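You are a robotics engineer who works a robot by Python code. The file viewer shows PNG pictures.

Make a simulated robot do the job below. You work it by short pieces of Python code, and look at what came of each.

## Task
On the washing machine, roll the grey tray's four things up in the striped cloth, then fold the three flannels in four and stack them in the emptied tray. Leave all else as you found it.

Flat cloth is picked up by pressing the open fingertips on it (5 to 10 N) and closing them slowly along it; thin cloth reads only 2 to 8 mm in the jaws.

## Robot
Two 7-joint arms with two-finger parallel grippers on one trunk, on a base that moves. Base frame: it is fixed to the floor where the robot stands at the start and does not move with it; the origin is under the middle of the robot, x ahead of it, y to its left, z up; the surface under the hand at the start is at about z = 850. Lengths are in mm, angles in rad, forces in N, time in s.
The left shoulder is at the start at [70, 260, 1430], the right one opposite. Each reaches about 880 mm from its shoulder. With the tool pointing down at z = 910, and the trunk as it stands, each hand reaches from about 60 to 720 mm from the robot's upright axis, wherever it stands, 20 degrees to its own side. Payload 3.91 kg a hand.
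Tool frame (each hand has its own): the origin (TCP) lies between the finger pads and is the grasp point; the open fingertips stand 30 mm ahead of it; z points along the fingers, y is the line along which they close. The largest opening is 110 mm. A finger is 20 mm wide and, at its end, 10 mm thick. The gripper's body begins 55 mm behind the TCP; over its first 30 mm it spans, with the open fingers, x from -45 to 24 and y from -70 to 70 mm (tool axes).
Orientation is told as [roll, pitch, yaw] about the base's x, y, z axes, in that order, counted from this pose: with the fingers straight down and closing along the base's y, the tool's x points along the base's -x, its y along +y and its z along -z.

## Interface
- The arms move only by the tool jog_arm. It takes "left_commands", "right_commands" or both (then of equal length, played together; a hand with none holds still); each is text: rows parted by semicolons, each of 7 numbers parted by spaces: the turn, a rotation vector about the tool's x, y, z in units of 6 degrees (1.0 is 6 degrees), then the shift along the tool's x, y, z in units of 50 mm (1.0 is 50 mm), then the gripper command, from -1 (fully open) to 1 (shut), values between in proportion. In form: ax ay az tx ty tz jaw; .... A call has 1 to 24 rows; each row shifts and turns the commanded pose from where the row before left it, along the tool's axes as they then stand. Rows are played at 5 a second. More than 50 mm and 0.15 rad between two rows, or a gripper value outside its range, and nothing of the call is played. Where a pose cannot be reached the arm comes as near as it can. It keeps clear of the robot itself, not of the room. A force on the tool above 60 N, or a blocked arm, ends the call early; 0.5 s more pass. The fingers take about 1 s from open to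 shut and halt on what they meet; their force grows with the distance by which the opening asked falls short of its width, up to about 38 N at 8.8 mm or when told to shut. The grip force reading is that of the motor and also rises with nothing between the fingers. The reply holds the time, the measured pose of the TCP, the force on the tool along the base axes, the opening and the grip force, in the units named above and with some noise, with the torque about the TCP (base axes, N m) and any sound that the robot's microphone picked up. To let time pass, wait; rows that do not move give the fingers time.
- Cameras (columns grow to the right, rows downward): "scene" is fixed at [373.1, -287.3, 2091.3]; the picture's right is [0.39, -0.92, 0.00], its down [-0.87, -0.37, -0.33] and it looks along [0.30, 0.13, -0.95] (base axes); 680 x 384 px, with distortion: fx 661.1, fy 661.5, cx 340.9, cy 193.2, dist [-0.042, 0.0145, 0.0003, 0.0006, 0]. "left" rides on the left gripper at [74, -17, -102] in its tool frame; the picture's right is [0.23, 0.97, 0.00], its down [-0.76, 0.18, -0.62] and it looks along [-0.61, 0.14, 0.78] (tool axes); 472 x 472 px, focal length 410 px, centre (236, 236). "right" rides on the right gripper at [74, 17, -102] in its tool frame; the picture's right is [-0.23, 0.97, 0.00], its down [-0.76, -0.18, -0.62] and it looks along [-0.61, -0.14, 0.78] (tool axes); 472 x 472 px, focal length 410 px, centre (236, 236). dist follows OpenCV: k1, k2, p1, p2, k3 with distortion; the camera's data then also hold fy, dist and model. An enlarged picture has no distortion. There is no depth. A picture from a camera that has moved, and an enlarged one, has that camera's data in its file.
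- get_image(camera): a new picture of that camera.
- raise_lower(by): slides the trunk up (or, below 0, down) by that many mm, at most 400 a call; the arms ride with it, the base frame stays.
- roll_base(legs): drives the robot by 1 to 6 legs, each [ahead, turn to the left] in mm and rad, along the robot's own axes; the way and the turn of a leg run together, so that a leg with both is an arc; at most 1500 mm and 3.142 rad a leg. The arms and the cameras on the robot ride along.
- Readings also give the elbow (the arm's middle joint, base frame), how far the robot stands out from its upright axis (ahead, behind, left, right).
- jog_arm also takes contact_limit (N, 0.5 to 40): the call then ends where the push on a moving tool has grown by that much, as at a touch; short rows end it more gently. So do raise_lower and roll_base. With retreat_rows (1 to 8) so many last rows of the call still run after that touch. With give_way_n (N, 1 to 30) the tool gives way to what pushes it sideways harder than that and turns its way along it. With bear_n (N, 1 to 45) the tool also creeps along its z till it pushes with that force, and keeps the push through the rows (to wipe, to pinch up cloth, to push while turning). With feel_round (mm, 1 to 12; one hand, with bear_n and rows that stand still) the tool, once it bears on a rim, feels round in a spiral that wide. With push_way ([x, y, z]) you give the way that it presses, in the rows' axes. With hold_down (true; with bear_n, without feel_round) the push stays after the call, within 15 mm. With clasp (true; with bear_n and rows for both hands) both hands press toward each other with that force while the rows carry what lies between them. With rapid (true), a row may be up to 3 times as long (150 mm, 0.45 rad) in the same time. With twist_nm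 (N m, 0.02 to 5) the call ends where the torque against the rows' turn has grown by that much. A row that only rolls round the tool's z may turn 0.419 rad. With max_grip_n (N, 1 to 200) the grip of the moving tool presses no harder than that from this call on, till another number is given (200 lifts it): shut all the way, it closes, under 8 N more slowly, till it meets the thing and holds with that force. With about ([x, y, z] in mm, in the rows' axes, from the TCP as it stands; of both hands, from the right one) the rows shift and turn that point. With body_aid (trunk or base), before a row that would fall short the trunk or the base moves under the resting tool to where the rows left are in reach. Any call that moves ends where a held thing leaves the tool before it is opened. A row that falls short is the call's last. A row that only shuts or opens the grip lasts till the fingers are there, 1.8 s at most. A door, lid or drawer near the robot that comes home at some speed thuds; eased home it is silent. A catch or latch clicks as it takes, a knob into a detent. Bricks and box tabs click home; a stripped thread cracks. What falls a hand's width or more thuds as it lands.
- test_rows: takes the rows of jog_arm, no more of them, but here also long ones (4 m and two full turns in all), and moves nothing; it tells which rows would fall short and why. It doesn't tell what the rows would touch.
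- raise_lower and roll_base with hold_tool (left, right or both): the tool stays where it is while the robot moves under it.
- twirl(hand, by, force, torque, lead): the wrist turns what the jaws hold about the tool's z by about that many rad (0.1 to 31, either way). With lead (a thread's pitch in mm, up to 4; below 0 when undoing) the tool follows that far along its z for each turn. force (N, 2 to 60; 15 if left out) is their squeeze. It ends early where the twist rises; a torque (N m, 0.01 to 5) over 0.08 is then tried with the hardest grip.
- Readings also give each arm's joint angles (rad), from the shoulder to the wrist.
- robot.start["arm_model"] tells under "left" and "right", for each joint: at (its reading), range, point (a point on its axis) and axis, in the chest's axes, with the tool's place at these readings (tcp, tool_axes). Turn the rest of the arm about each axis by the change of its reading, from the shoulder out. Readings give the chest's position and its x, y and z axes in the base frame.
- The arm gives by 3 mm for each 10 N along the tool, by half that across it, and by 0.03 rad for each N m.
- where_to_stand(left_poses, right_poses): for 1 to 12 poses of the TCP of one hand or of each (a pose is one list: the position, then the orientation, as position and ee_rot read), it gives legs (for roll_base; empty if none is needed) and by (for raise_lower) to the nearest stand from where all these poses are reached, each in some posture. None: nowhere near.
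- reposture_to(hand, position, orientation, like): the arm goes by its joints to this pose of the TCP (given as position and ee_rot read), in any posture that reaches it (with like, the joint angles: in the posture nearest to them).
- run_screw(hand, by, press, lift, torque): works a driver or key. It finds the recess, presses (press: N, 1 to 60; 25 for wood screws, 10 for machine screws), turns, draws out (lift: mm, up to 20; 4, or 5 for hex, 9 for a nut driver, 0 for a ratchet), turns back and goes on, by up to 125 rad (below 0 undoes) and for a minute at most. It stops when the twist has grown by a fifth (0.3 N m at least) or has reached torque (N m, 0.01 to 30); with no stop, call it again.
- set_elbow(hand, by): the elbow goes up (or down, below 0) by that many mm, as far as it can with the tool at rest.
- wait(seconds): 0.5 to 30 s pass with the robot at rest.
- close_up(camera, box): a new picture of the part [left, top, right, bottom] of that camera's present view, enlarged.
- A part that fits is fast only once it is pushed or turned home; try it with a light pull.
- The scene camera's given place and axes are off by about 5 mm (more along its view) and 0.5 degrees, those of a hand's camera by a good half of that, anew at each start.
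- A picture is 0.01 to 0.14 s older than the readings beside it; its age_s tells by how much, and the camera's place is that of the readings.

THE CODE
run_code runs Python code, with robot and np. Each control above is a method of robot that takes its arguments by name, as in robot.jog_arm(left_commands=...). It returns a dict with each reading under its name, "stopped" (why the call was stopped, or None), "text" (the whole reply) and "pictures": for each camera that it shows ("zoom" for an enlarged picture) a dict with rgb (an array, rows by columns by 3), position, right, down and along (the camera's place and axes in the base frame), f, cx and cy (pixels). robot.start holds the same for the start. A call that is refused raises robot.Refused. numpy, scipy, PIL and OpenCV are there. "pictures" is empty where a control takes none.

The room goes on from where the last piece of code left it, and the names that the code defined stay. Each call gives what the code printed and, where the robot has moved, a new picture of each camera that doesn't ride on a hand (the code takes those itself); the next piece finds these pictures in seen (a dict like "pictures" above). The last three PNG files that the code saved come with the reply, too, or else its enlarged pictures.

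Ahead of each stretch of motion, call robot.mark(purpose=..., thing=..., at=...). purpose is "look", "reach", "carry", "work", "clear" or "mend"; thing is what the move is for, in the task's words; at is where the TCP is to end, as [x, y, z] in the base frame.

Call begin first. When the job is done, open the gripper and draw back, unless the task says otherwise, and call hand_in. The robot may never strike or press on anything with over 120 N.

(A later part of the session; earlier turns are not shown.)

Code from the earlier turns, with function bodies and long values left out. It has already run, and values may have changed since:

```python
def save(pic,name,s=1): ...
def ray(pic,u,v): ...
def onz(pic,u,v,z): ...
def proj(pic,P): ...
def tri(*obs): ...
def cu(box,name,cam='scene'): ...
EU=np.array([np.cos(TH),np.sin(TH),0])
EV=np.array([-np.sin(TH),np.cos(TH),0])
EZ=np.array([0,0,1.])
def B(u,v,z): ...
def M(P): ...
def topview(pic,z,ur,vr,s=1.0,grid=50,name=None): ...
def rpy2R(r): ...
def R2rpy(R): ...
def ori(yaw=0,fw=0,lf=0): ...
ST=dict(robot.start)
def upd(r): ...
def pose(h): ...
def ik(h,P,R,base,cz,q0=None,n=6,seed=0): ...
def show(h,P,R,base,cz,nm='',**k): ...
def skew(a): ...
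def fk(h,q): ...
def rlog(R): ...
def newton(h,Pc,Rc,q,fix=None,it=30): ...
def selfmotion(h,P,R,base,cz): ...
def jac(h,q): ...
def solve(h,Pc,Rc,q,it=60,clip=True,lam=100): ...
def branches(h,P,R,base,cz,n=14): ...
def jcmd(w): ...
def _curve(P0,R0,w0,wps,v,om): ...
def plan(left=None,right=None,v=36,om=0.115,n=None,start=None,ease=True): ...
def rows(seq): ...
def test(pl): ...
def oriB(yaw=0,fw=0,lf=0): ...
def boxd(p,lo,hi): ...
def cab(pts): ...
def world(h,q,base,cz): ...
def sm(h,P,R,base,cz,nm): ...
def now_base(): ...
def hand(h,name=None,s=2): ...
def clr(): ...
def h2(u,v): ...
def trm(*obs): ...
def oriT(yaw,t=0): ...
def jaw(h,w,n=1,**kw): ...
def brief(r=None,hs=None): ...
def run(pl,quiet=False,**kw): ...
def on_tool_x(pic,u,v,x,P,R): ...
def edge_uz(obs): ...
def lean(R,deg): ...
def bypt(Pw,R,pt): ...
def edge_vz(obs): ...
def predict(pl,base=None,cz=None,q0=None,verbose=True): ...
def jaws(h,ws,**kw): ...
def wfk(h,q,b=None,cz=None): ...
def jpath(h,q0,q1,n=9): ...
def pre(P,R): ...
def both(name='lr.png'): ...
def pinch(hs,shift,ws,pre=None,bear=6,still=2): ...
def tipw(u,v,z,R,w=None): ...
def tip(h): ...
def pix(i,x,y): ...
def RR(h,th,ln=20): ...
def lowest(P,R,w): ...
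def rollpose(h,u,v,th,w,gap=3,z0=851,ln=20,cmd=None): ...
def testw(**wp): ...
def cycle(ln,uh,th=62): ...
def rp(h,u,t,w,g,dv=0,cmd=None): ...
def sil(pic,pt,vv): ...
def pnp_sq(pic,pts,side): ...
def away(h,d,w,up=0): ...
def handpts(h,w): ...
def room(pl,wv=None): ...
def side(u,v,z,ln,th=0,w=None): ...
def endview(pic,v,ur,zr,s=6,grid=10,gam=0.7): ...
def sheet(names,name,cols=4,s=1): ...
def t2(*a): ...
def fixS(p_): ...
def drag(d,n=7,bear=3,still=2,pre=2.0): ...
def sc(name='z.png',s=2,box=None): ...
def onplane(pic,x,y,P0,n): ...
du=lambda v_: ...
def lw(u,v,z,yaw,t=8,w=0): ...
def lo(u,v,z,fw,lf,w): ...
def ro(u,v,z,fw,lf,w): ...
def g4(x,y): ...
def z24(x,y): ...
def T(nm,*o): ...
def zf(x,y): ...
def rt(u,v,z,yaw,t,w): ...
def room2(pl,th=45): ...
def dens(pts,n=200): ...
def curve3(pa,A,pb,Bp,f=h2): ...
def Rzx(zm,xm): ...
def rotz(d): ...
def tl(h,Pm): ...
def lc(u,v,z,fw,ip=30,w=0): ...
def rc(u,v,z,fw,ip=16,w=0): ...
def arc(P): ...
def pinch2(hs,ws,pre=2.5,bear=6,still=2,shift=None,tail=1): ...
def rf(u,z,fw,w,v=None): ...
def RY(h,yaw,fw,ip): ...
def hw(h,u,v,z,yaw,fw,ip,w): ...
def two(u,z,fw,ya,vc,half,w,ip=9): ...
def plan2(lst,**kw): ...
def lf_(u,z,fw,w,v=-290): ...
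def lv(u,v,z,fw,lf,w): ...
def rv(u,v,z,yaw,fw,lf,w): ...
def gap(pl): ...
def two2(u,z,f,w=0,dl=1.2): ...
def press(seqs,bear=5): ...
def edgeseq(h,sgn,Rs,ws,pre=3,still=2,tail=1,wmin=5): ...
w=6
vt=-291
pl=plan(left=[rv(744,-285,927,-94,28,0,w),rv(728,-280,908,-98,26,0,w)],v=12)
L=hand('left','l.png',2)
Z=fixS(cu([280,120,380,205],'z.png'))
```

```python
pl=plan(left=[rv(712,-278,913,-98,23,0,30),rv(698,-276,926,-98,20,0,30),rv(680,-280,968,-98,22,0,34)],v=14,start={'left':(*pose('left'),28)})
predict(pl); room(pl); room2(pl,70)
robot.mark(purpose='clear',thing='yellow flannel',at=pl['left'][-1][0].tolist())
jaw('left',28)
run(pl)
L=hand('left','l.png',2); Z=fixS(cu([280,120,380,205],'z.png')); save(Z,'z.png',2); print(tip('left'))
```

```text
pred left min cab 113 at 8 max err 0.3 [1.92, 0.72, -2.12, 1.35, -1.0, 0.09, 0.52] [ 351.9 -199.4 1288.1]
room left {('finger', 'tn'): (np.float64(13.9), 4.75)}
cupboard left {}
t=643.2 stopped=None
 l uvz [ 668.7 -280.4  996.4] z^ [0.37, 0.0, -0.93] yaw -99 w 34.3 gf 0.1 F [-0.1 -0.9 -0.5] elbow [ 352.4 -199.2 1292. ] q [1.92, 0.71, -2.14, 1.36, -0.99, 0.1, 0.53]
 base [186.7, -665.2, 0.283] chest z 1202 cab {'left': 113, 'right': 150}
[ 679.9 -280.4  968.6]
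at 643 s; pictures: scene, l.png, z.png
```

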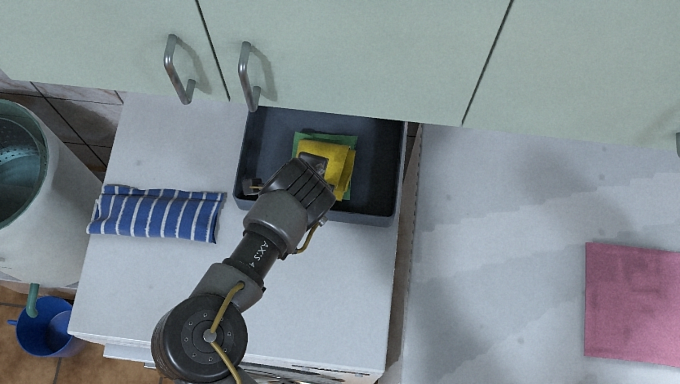

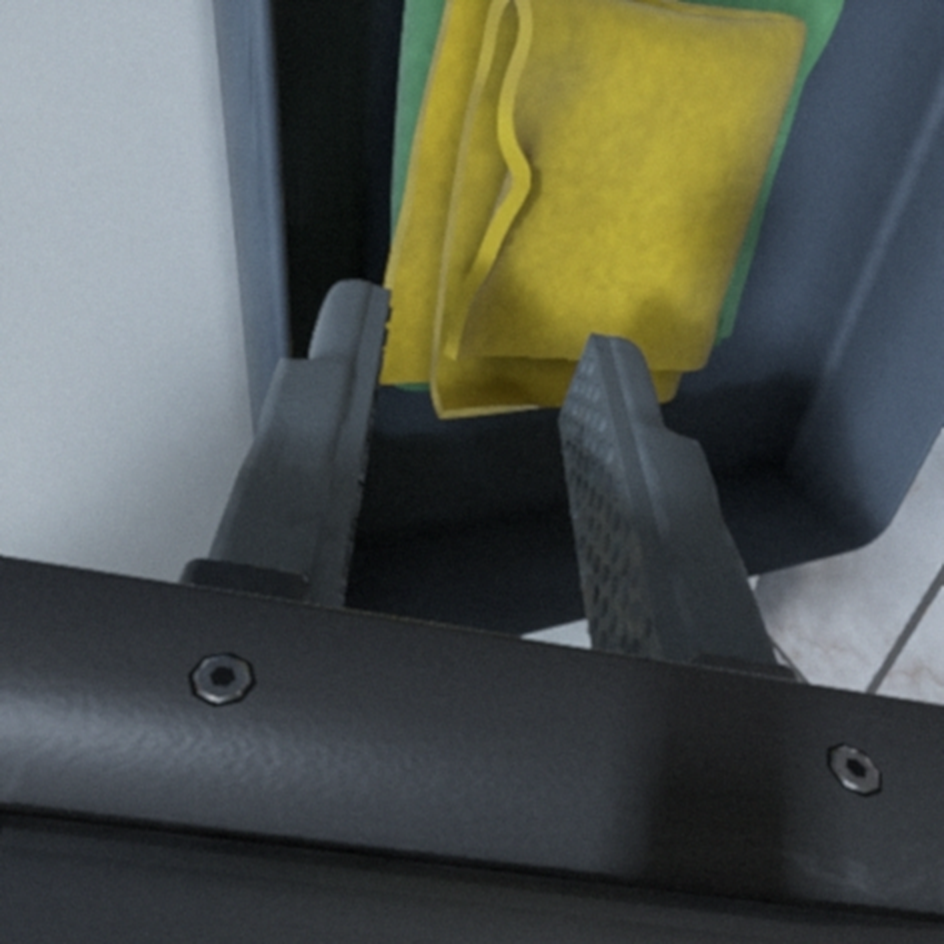

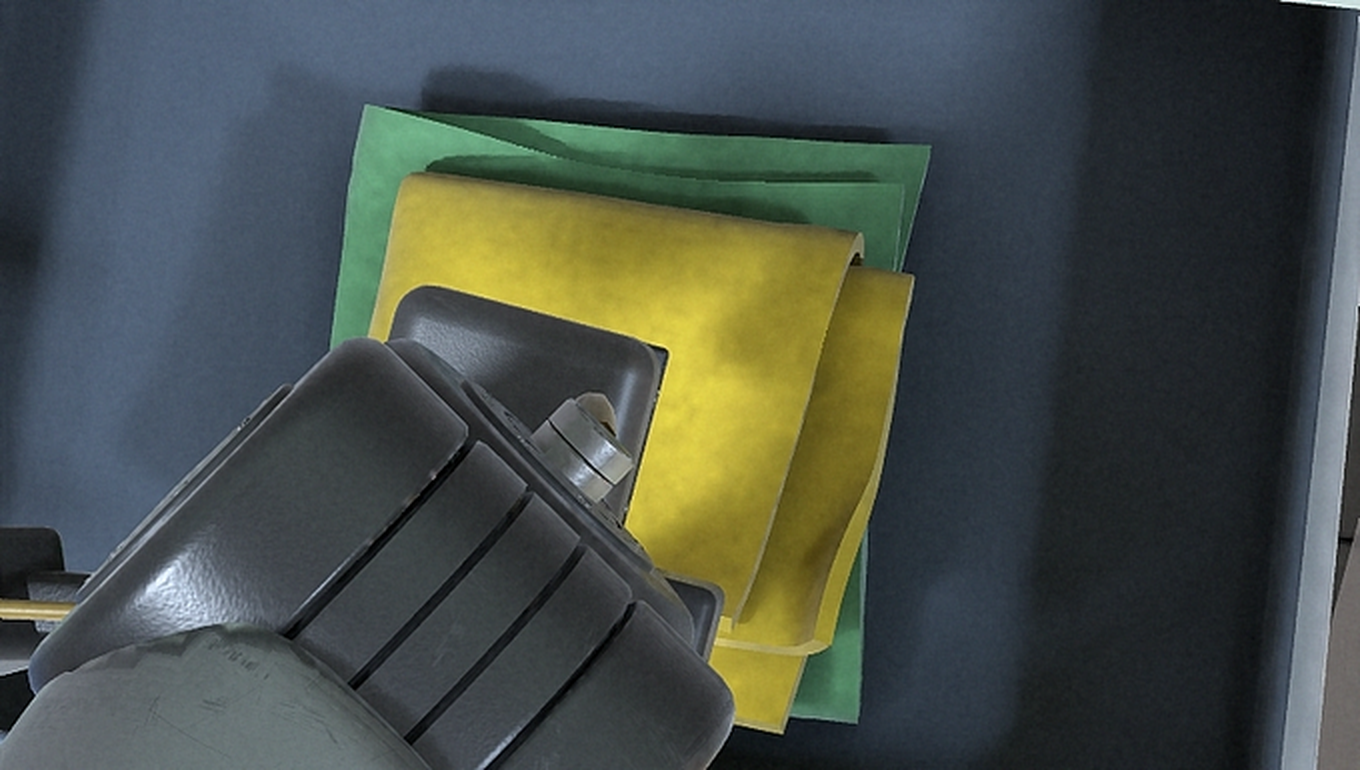

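```python
T('A low',(L,*h2(381,383)),(Z,*h2(783,731)))
T('A up',(L,*h2(440,416)),(Z,*h2(828,647)))
T('B up',(L,*h2(452,357)),(Z,*h2(738,627)))
T('fold R (B)',(L,*h2(706,368)),(Z,*h2(862,237)))
T('fold R (A)',(L,*h2(672,400)),(Z,*h2(913,277)))
T('fold L',(L,*h2(800,18)),(Z,*h2(408,176)))
print([np.round(M(onz(L,*h2(x,y),z)),1).tolist() for x,y,z in[(445,0,892),(415,130,890),(510,0,908),(470,130,905),(525,180,915)]])
```

```text
A low [ 683.7 -336.5  892.9] [1.8 1.8]
A up [ 699.2 -344.   903.7] [1.3 1.3]
B up [ 701.7 -324.6  903.2] [1.4 1.4]
fold R (B) [ 791.1 -340.1  906.8] [1. 1.]
fold R (A) [ 783.4 -352.3  904.7] [0.3 0.3]
fold L [ 797.5 -240.   896.5] [0.8 0.8]
[[699.8, -237.8, 892.0], [694.4, -266.5, 890.0], [708.4, -235.0, 908.0], [702.7, -262.3, 905.0], [713.5, -271.1, 915.0]]
at 643 s; pictures: none, as the robot has not moved
```

```python
ACT=['left','right']; YEL=(L,Z)
R=hand('right')
for nm,x,y in[('FR',858,106),('NL',1631,456),('r edge',1290,3),('near',1697,70),('far',1045,400),('left',1160,520)]: print(nm,np.round(M(onz(R,*pix(1,x,y),855)),1))
up=563
pl=plan(left=[hw('left',625,-370,985,-4,14,6,38),hw('left',572,-600,955,0,4,14,44),hw('left',563,-800,905,0,2,21,46),hw('left',up,-845,866,0,0,22,46)],
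        right=[hw('right',560,-986,932,0,2,9,46),hw('right',561,-986,920,0,1,9,46),hw('right',562,-986.5,895,0,0,9,46),hw('right',up,-986.5,863,0,0,9,46)],v=38)
q_=predict(pl); room(pl); room2(pl,80); gap(pl); test(pl)
```

```text
FR [  668.  -1016.9   855. ]
NL [ 446.  -812.1  855. ]
r edge [  548.6 -1015.2   855. ]
near [ 448.5 -975.4  855. ]
far [ 670.9 -899.6  855. ]
left [ 655.2 -812.5  855. ]
pred left min cab 112 at 1 max err 0.0 [1.58, -0.23, -1.9, 0.98, -0.92, 0.3, 1.32] [ 425.7 -543.7 1195.8]
pred right min cab 149 at 3 max err 0.3 [1.73, 0.66, -2.05, 1.54, -1.07, 0.24, 0.9] [  378.3 -1160.1  1237.4]
room left {('finger', 'counter'): (np.float64(10.5), 18.0)}
room right {('finger', 'counter'): (np.float64(9.2), 18.0)}
cupboard left {('wrist', 'cupb'): (79, 3)}
cupboard right {}
gap [626, 613, 589, 562, 532, 499, 466, 432, 397, 363, 328, 294, 258, 223, 190, 158, 129, 110, 101]
TEST (18 rows): every row is in reach
at 643 s; pictures: scene
```

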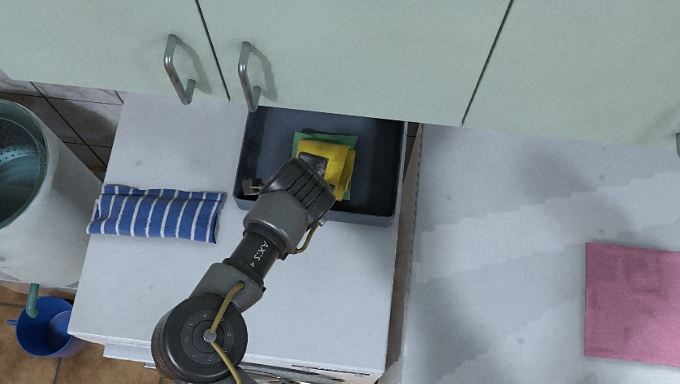

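```python
up=563.5; IPL=16
pl=plan(left=[hw('left',625,-370,985,-4,14,6,38),hw('left',572,-600,955,0,4,12,44),hw('left',563,-798,903,0,2,16,46),hw('left',up,-843,864.5,0,0,IPL,46)],
        right=[hw('right',560,-986,932,0,2,9,46),hw('right',561,-986,920,0,1,9,46),hw('right',562,-986,895,0,0,9,46),hw('right',up,-986,863,0,0,9,46)],v=38)
q_=predict(pl); gap(pl); r=test(pl)
if 'every row is in reach' in r['text'] and q_['left'][3]>0.65:
    robot.mark(purpose='reach',thing='middle of the pink flannel',at=pl['left'][-1][0].tolist())
    run(pl)
    L,R=both('lr.png'); print(tip('left'),tip('right'))
    Z=fixS(cu([280,125,380,210],'z.png')); save(Z,'z.png',2)
```

```text
pred left min cab 112 at 1 max err 0.1 [1.61, -0.32, -1.96, 0.86, -1.0, 0.37, 1.31] [ 413.2 -578.1 1202.6]
pred right min cab 149 at 3 max err 0.3 [1.73, 0.66, -2.05, 1.54, -1.07, 0.24, 0.9] [  378.7 -1159.5  1237.4]
gap [626, 613, 589, 562, 532, 499, 465, 430, 395, 360, 325, 290, 254, 218, 184, 151, 122, 101, 92]
TEST (18 rows): every row is in reach
t=647.3 stopped=None
 l uvz [ 565.7 -835.   893.3] z^ [0.01, -0.27, -0.96] yaw -90 w 44.5 gf 0.1 F [-0.2 -0.9  0. ] elbow [ 410.3 -580.5 1201. ] q [1.6, -0.34, -1.96, 0.83, -1.01, 0.37, 1.3]
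 r uvz [ 563.5 -991.1  892.6] z^ [0.0, 0.16, -0.99] yaw 90 w 44.5 gf 0.0 F [ 0.1 -0.   0. ] elbow [  377.3 -1160.3  1235. ] q [1.72, 0.67, -2.04, 1.54, -1.08, 0.23, 0.89]
 base [186.7, -665.2, 0.283] chest z 1202 cab {'left': 204, 'right': 189}
[ 566.  -843.2  864.4] [ 563.6 -986.3  863. ]
at 647 s; pictures: scene, lr.png, z.png
```

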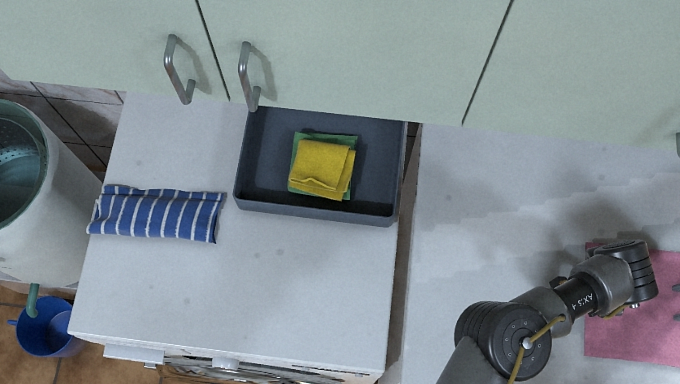

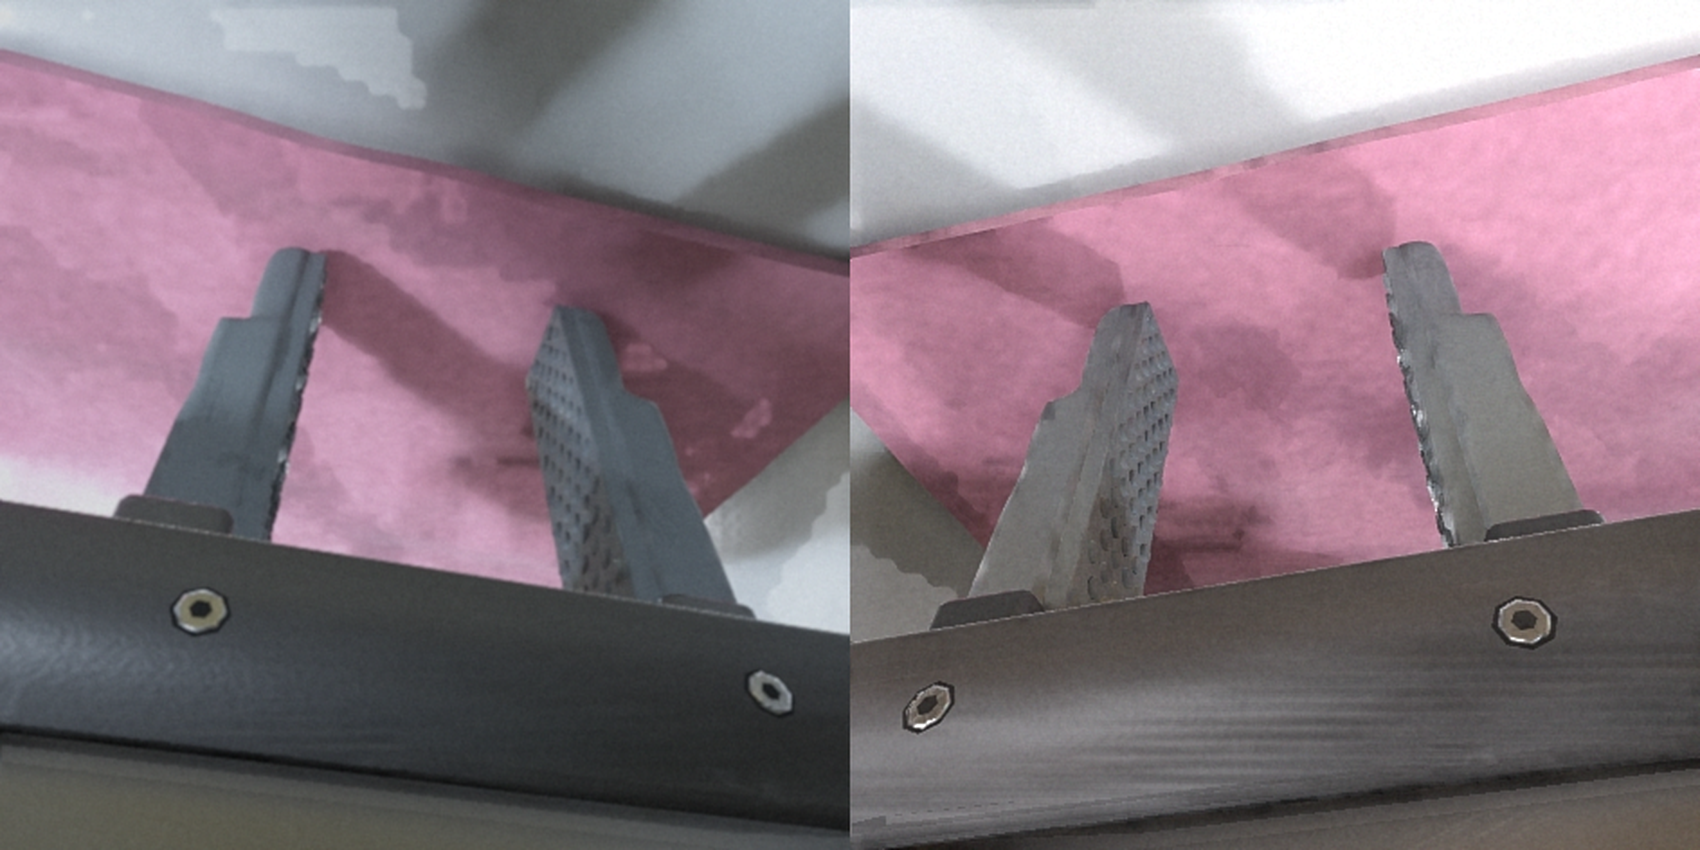

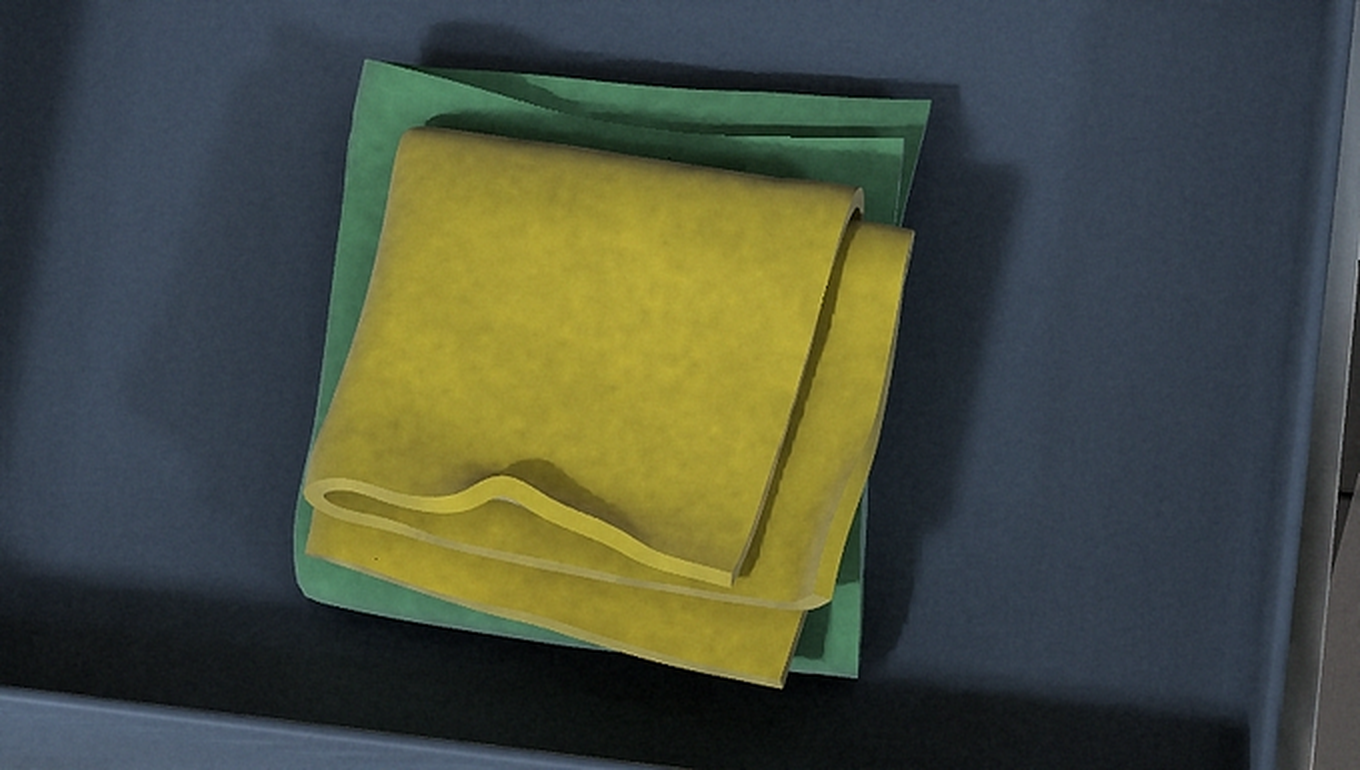

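```python
ZY2=Z
seqs={}
for h in ACT:
    P,R_=pose(h); P1=P-5*EZ+(up-tip(h)[0])*EU
    seqs[h]=[(P,R_,46)]+[(P1,R_,46)]*3+[(P1,R_,x) for x in (40,34,28,22,16,10,2,2)]
press(seqs,bear=6)
L,R=both('lr.png'); print(tip('left'),tip('right'))
```

```text
>> left_mean force: [-0.03, -0.59, 6.09] | right_mean force: [0.43, -0.27, 5.66]
t=655.7 stopped=None
 l uvz [ 562.6 -836.9  885.1] z^ [0.01, -0.28, -0.96] yaw -90 w 4.3 gf 38.1 F [-0.1 -0.5  6.3] elbow [ 409.8 -582.4 1194. ] q [1.58, -0.35, -1.97, 0.82, -1.0, 0.36, 1.29]
 r uvz [ 563.3 -989.4  884. ] z^ [0.0, 0.16, -0.99] yaw 90 w 6.2 gf 4.7 F [ 0.1 -0.5  5.9] elbow [  378.8 -1158.7  1229.1] q [1.7, 0.66, -2.03, 1.52, -1.07, 0.22, 0.88]
 base [186.7, -665.2, 0.283] chest z 1202 cab {'left': 212, 'right': 196}
[ 562.7 -845.1  856.3] [ 563.5 -984.7  854.4]
at 656 s; pictures: scene, lr.png
```

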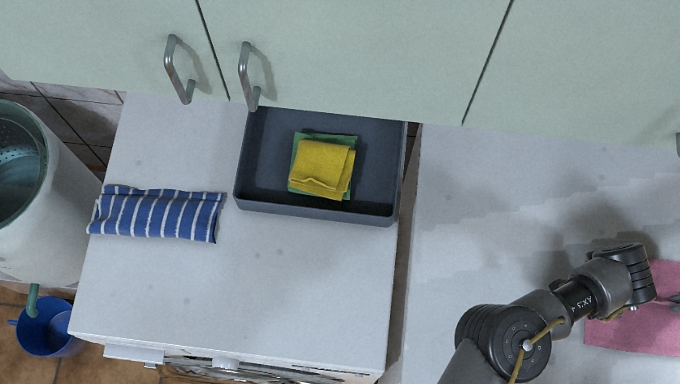

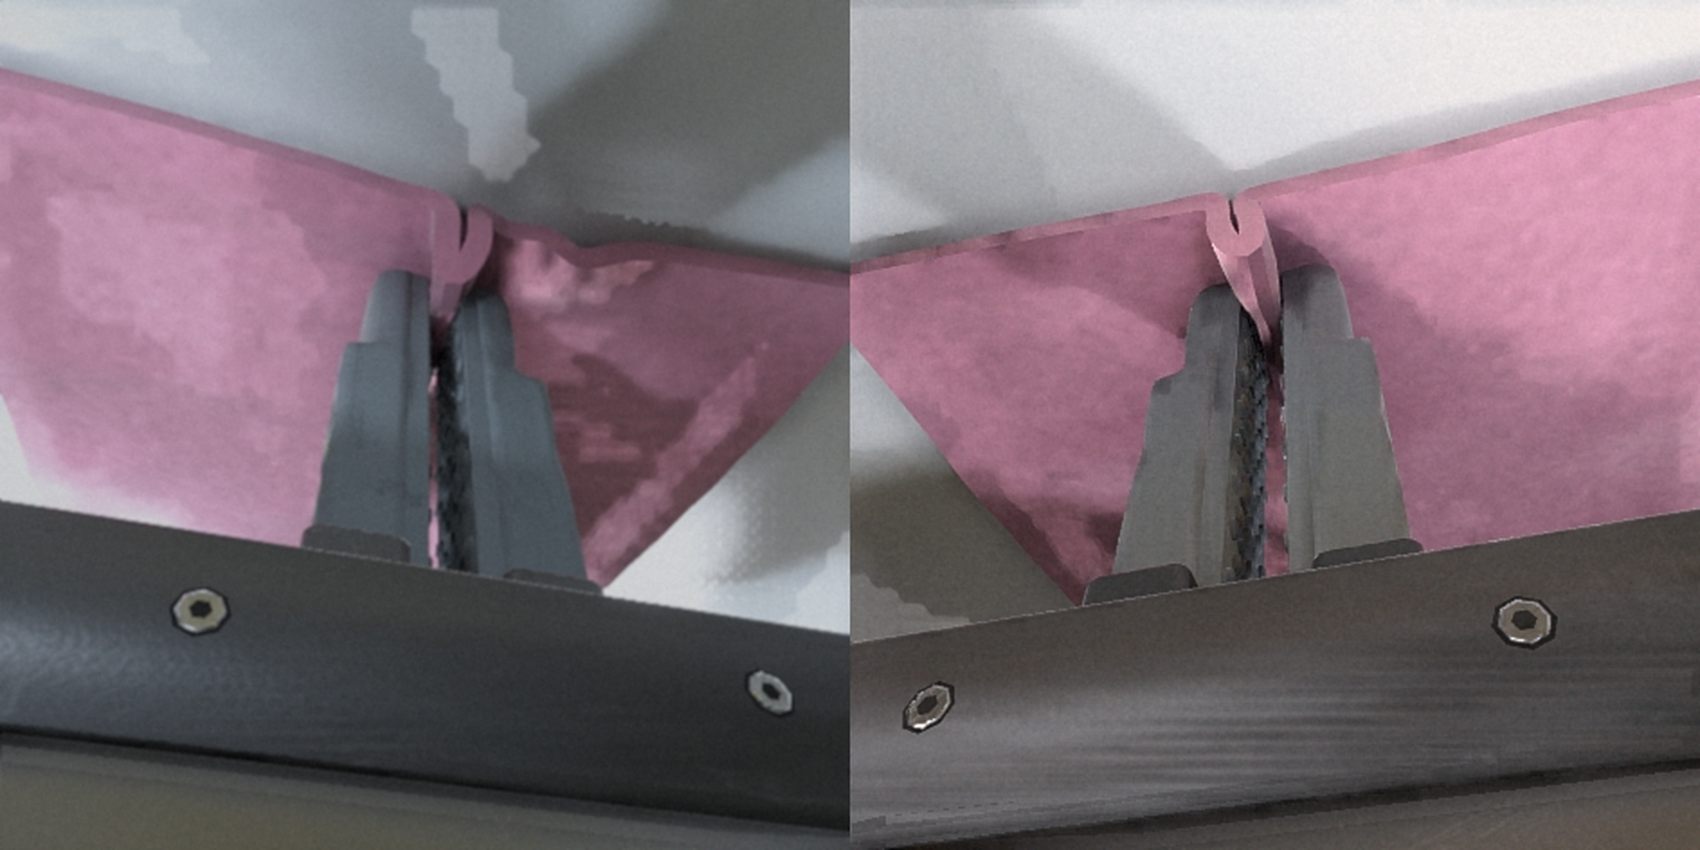

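```python
print('L far',[np.round(M(onz(L,*pix(0,x,y),855)),1).tolist() for x,y in[(848,347),(720,480),(604,590)]])
print('L near',[np.round(M(onz(L,*pix(0,x,y),855)),1).tolist() for x,y in[(2,425),(24,468)]])
print('R far',[np.round(M(onz(R,*pix(1,x,y),855)),1).tolist() for x,y in[(852,347),(960,468),(1083,603)]])
Z=sc('z.png',2,[570,230,680,384]); topview(Z,855,(430,690),(-1020,-790),s=3.5,grid=20,name='tv.png')
```

```text
L far [[649.7, -832.5, 855.0], [652.8, -886.9, 855.0], [653.7, -963.9, 855.0]]
L near [[463.6, -919.8, 855.0], [464.8, -941.7, 855.0]]
R far [[651.8, -997.4, 855.0], [651.1, -955.9, 855.0], [649.3, -885.3, 855.0]]
at 656 s; pictures: z.png, tv.png
```

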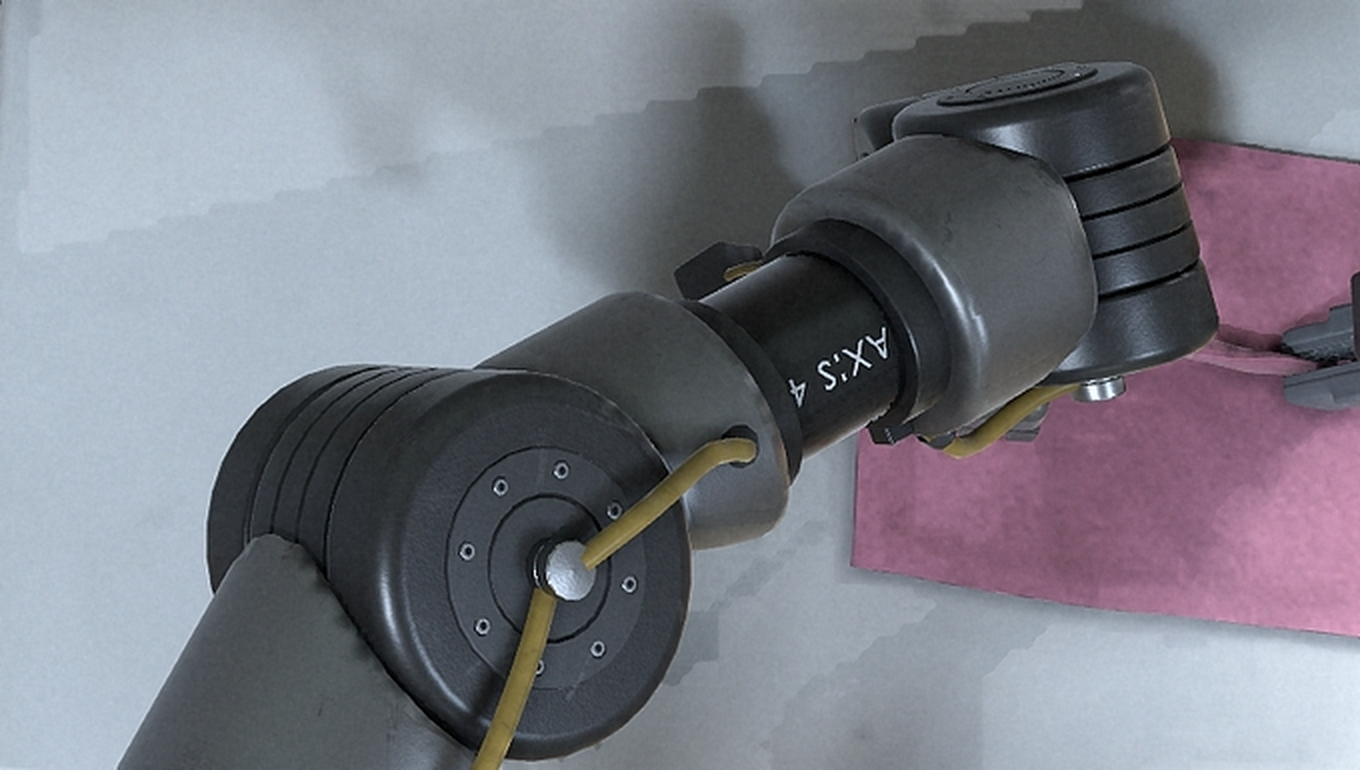

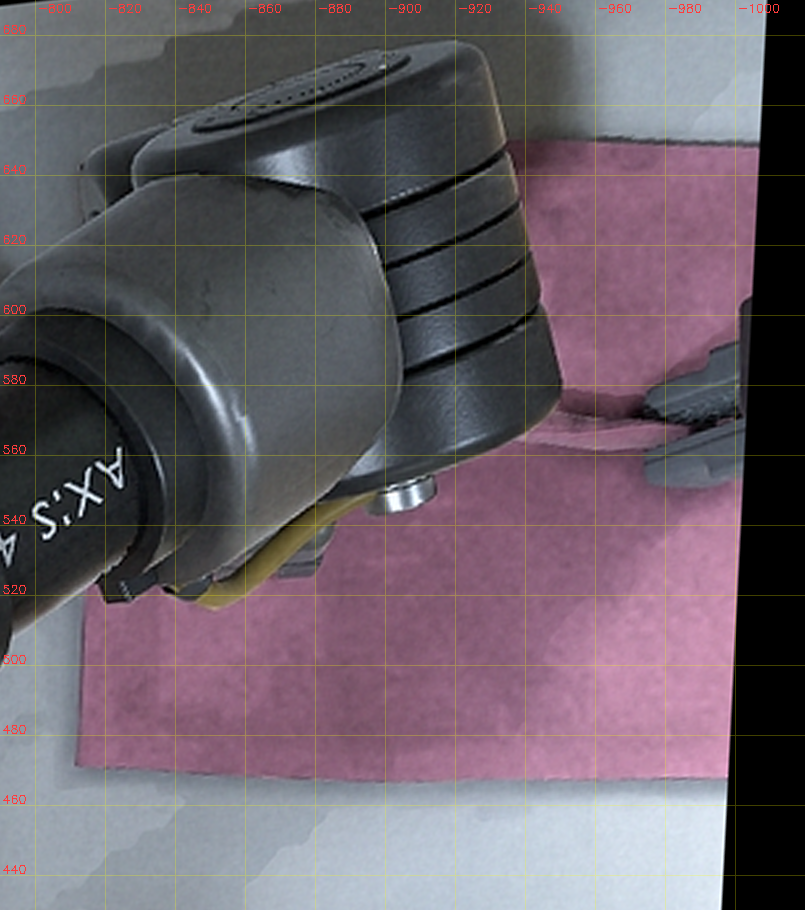

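```python
jaw('right',0); brief()
half=69.8
def two3(u,vc,z,f,wl=2,wr=0): return hw('left',u,vc+half,z,0,f,IPL,wl),hw('right',u,vc-half,z-1.9,0,f,9,wr)
pl=plan2([two3(562,-914,900,0),two3(560,-895,955,2),two3(570,-770,970,5),two3(586,-655,965,8)],v=30)
q_=predict(pl); room2(pl,80); gap(pl)
pl2=plan2([two3(575,-640,948,11),two3(548,-638,928,16),two3(511,-638,899,25),two3(479,-638,873,33)],v=18,start={h:pl[h][-1] for h in pl})
predict(pl2,q0=q_); room(pl2); full={h:pl[h]+pl2[h][1:] for h in pl}; test(full)
```

```text
t=660.9 stopped=None
 l uvz [ 562.6 -836.9  885.1] z^ [0.01, -0.28, -0.96] yaw -90 w 4.3 gf 38.1 F [-0.1 -0.5  6.4] elbow [ 409.8 -582.4 1194. ] q [1.58, -0.35, -1.97, 0.82, -1.0, 0.36, 1.29]
 r uvz [ 563.3 -989.4  884. ] z^ [0.0, 0.16, -0.99] yaw 90 w 6.2 gf 4.4 F [ 0.1 -0.4  6. ] elbow [  378.8 -1158.7  1229.1] q [1.7, 0.66, -2.03, 1.52, -1.07, 0.22, 0.88]
 base [186.7, -665.2, 0.283] chest z 1202 cab {'left': 212, 'right': 196}
pred left min cab 135 at 12 max err 0.2 [1.8, 0.41, -1.82, 1.62, -1.09, 0.17, 1.24] [ 414.8 -308.4 1277.8]
pred right min cab 124 at 9 max err 0.2 [1.83, 0.15, -1.86, 1.47, -1.16, 0.18, 1.35] [ 431.7 -976.1 1291.2]
cupboard left {}
cupboard right {}
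gap [89, 89, 89, 89, 89, 89, 89, 89, 89, 89, 89, 89, 89, 89]
pred left min cab 136 at 0 max err 0.3 [1.59, 0.52, -1.96, 2.29, -0.99, -0.82, 1.51] [ 406.6 -268.3 1197. ]
pred right min cab 127 at 0 max err 0.3 [1.69, 0.0, -2.02, 2.1, -1.25, -0.7, 2.05] [ 440.8 -923.5 1234.5]
room left {('finger', 'counter'): (np.float64(12.8), 11.0)}
room right {('finger', 'counter'): (np.float64(11.7), 11.0)}
TEST (24 rows): every row is in reach
at 661 s; pictures: scene
```

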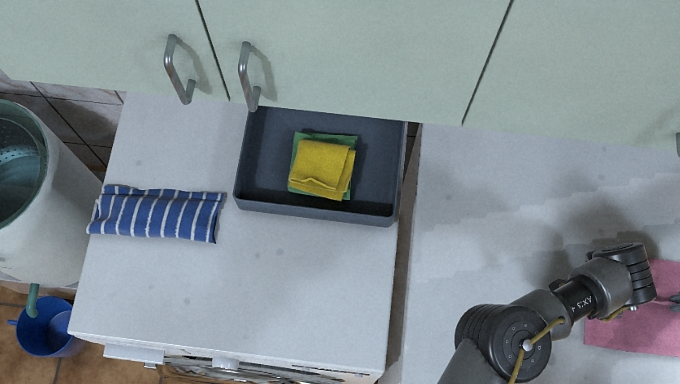

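```python
robot.mark(purpose='work',thing='pink flannel',at=full['right'][-1][0].tolist())
run(pl,quiet=True); L0,R0_=both('lr0.png'); brief()
if ST['left_grip_width']>3 and ST['right_grip_width']>3:
    run(plan2([two3(575,-640,948,11),two3(548,-638,928,16),two3(511,-638,899,25),two3(479,-638,873,33)],v=18))
    L,R=both('lr.png'); Z=sc('z.png',2,[420,240,580,384]); print(tip('left'),tip('right'))
```

```text
t=664.0 stopped=None
 l uvz [ 582.6 -576.8  989.7] z^ [0.13, -0.28, -0.95] yaw -90 w 4.3 gf 38.3 F [-0.2 -1.  -0.1] elbow [ 415.5 -308.2 1276. ] q [1.8, 0.4, -1.83, 1.61, -1.08, 0.18, 1.24]
 r uvz [ 582.8 -729.7  988.7] z^ [0.14, 0.16, -0.98] yaw 90 w 4.3 gf 38.0 F [ 0.   0.  -0.2] elbow [ 432.5 -977.5 1288. ] q [1.82, 0.16, -1.86, 1.47, -1.16, 0.18, 1.35]
 base [186.7, -665.2, 0.283] chest z 1201 cab {'left': 136, 'right': 129}
t=667.5 stopped=None
 l uvz [ 464.2 -559.9  897.5] z^ [0.52, -0.27, -0.81] yaw -90 w 4.3 gf 37.9 F [-0.1 -1.1 -0.5] elbow [ 408.  -269.5 1198. ] q [1.59, 0.5, -1.96, 2.29, -1.0, -0.82, 1.52]
 r uvz [ 463.4 -713.6  896.7] z^ [0.54, 0.15, -0.83] yaw 90 w 3.9 gf 37.7 F [0.1 0.2 0. ] elbow [ 441.  -919.5 1242. ] q [1.71, 0.0, -2.05, 2.11, -1.23, -0.69, 2.05]
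 base [186.7, -665.2, 0.283] chest z 1202 cab {'left': 256, 'right': 214}
[ 479.9 -568.1  873.3] [ 479.5 -709.   871.8]
at 668 s; pictures: scene, lr0.png, lr.png, z.png
```

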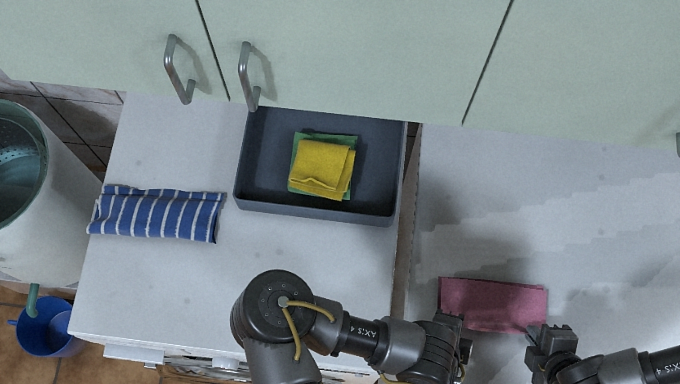

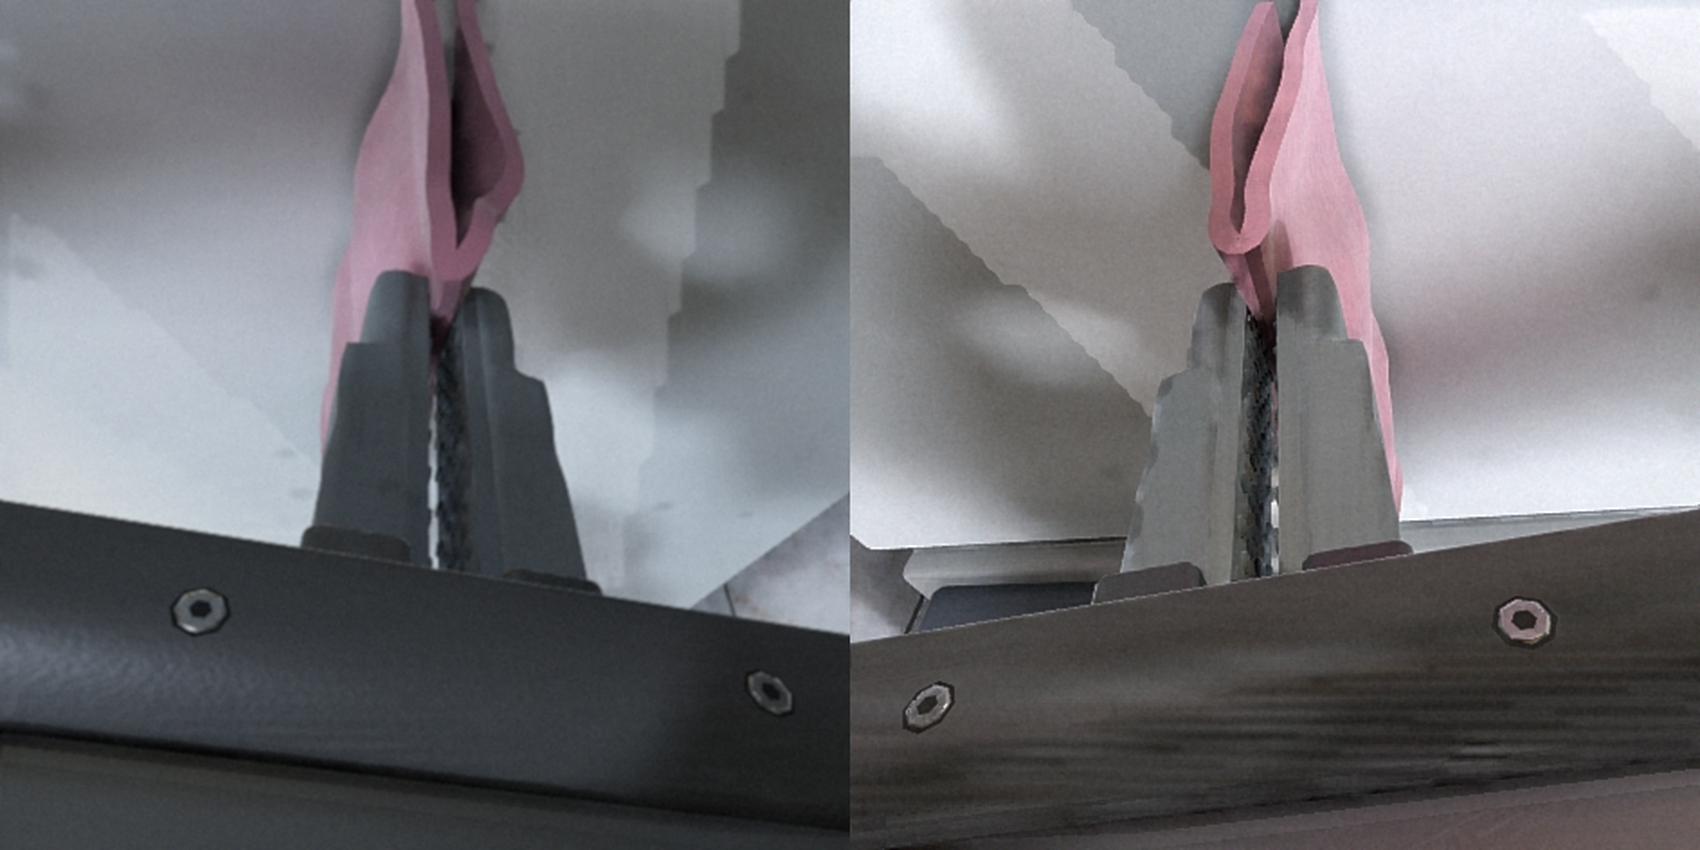

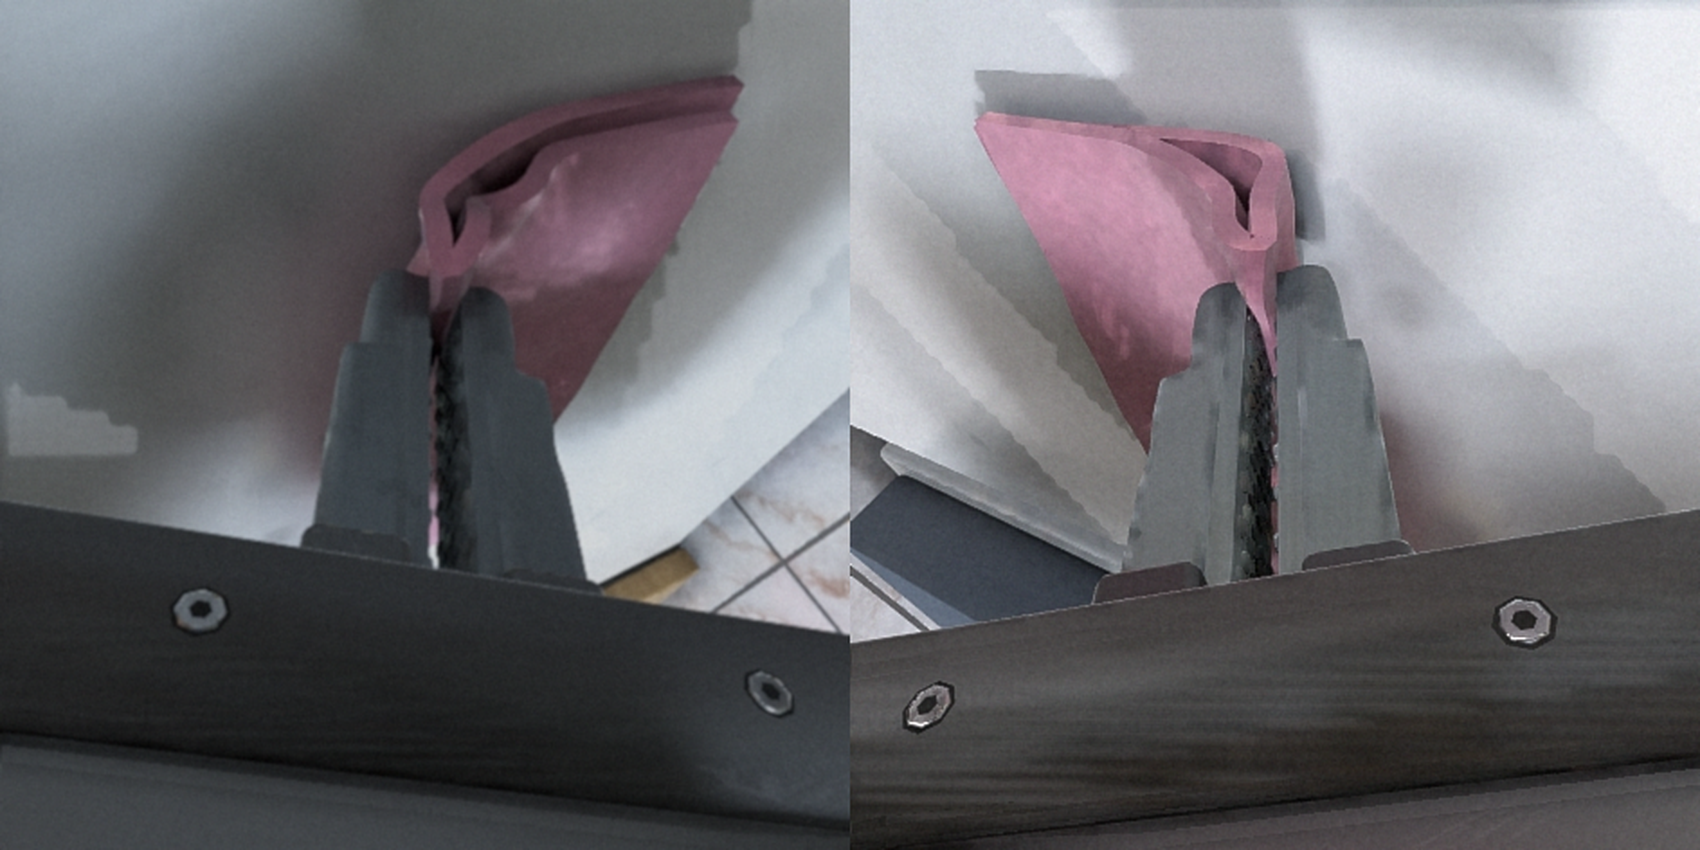

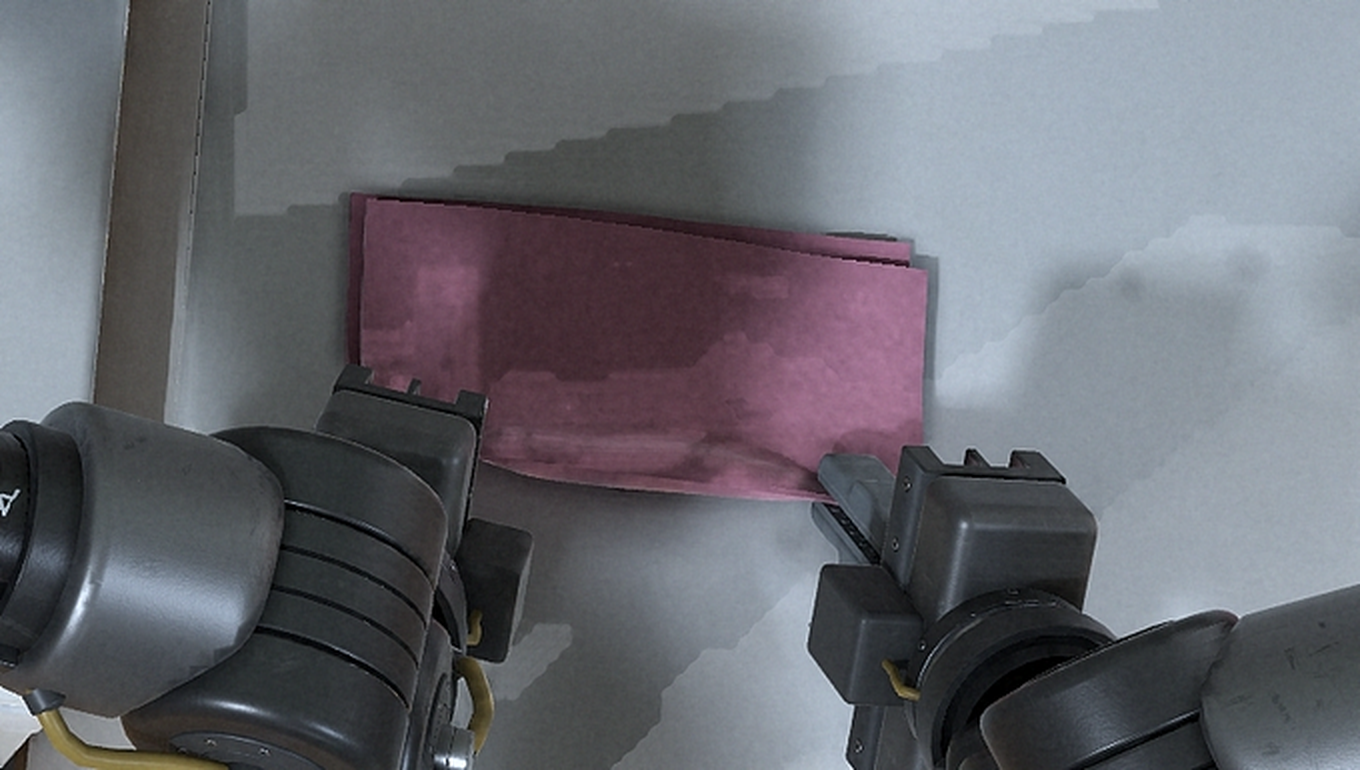

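```python
for nm,x,y,z in[('low L',351,193,856),('top L',367,197,861),('low R',912,243,856),('top R',926,271,861),('R edge',921,440,865)]: print(nm,np.round(M(onz(Z,*h2(x,y),z)),1))
st={h:(*pose(h),22) for h in ACT}
pl=plan(left=[hw('left',454,-563,893,0,30,15,26),rv(466,-600,922,-118,16,-9,32),rv(498,-680,920,-162,3,0,38),rv(519,-724,886,-180,0,5,40)],
        right=[hw('right',454,-713,892,0,30,9,28),hw('right',452,-790,930,0,20,10,36),hw('right',435,-880,965,0,12,10,44),hw('right',410,-940,990,0,8,9,50)],v=32,om=0.13,start=st)
predict(pl); room(pl); gap(pl); test(pl)
```

```text
low L [ 565.9 -536.2  856. ]
top L [ 564.  -541.4  861. ]
low R [ 571.6 -735.8  856. ]
top R [ 561.  -739.5  861. ]
R edge [ 500.6 -737.6  865. ]
pred left min cab 205 at 14 max err 0.0 [1.81, -0.25, -2.1, 1.28, -1.15, 0.38, -0.04] [ 417.5 -549.  1271. ]
pred right min cab 206 at 2 max err 0.3 [2.05, 0.83, -1.91, 2.4, -1.19, 0.1, 1.56] [  312.7 -1211.5  1321. ]
room left {('finger', 'counter'): (np.float64(7.7), 0.0)}
room right {('finger', 'counter'): (np.float64(7.1), 0.0)}
gap [89, 93, 97, 98, 101, 104, 104, 103, 100, 97, 93, 92, 94, 100, 116, 128, 128]
TEST (16 rows): every row is in reach
at 668 s; pictures: scene
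```

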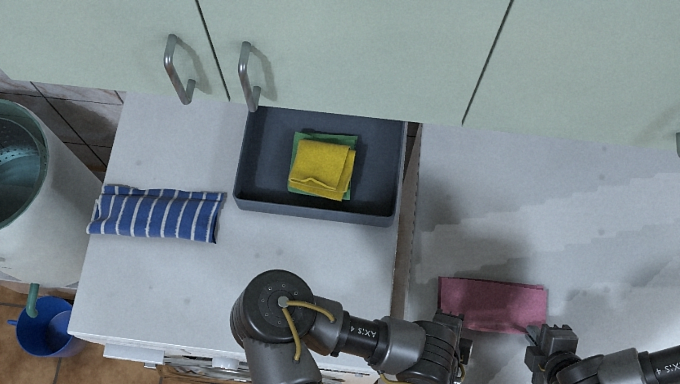

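```python
pl=plan(left=[hw('left',459,-567,873,0,26,15,22),hw('left',441,-566,879,0,19,14,24),rv(455,-600,918,-118,12,-9,32),rv(498,-680,918,-162,3,0,38),rv(519,-724,886,-180,0,5,40)],
        right=[hw('right',459,-710,871,0,26,9,22),hw('right',441,-713,877,0,19,9,24),hw('right',438,-790,925,0,14,10,36),hw('right',428,-880,965,0,10,10,44),hw('right',410,-940,990,0,8,9,50)],v=30,om=0.13,start={h:(*pose(h),20) for h in ACT})
predict(pl); room(pl); gap(pl); r=test(pl)
if 'every row is in reach' in r['text']:
    robot.mark(purpose='clear',thing='pink flannel',at=pl['right'][-1][0].tolist())
    jaw(ACT,20)
    robot.mark(purpose='reach',thing='end of the pink flannel',at=pl['left'][-1][0].tolist())
    run(pl)
    L=hand('left','l.png',2); Z=sc('z.png',2,[420,240,580,384]); print(tip('left'))
```

```text
pred left min cab 205 at 14 max err 0.1 [1.81, -0.25, -2.11, 1.28, -1.15, 0.38, -0.04] [ 417.3 -549.2 1271.6]
pred right min cab 214 at 0 max err 0.3 [2.05, 0.84, -1.9, 2.4, -1.2, 0.1, 1.56] [  312.9 -1211.7  1320. ]
room left {('finger', 'counter'): (np.float64(8.2), 0.0)}
room right {('finger', 'counter'): (np.float64(7.6), 0.25)}
gap [89, 90, 91, 92, 95, 100, 103, 103, 101, 98, 94, 92, 94, 100, 116, 128, 128]
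TEST (16 rows): every row is in reach
t=671.9 stopped=None
 l uvz [ 518.5 -726.4  915.5] z^ [0.0, 0.08, -1.0] yaw 180 w 39.4 gf 0.1 F [-0.6 -0.6 -0.1] elbow [ 415.7 -547.7 1272. ] q [1.81, -0.26, -2.11, 1.28, -1.14, 0.39, -0.04]
 r uvz [ 406.  -944.1 1019.3] z^ [0.14, 0.16, -0.98] yaw 90 w 49.1 gf 0.0 F [0.1 0.2 0.2] elbow [  311.2 -1212.   1317. ] q [2.05, 0.85, -1.89, 2.4, -1.21, 0.1, 1.55]
 base [186.7, -665.2, 0.283] chest z 1201 cab {'left': 212, 'right': 290}
[ 518.5 -723.9  885.6]
at 672 s; pictures: scene, l.png, z.png
```

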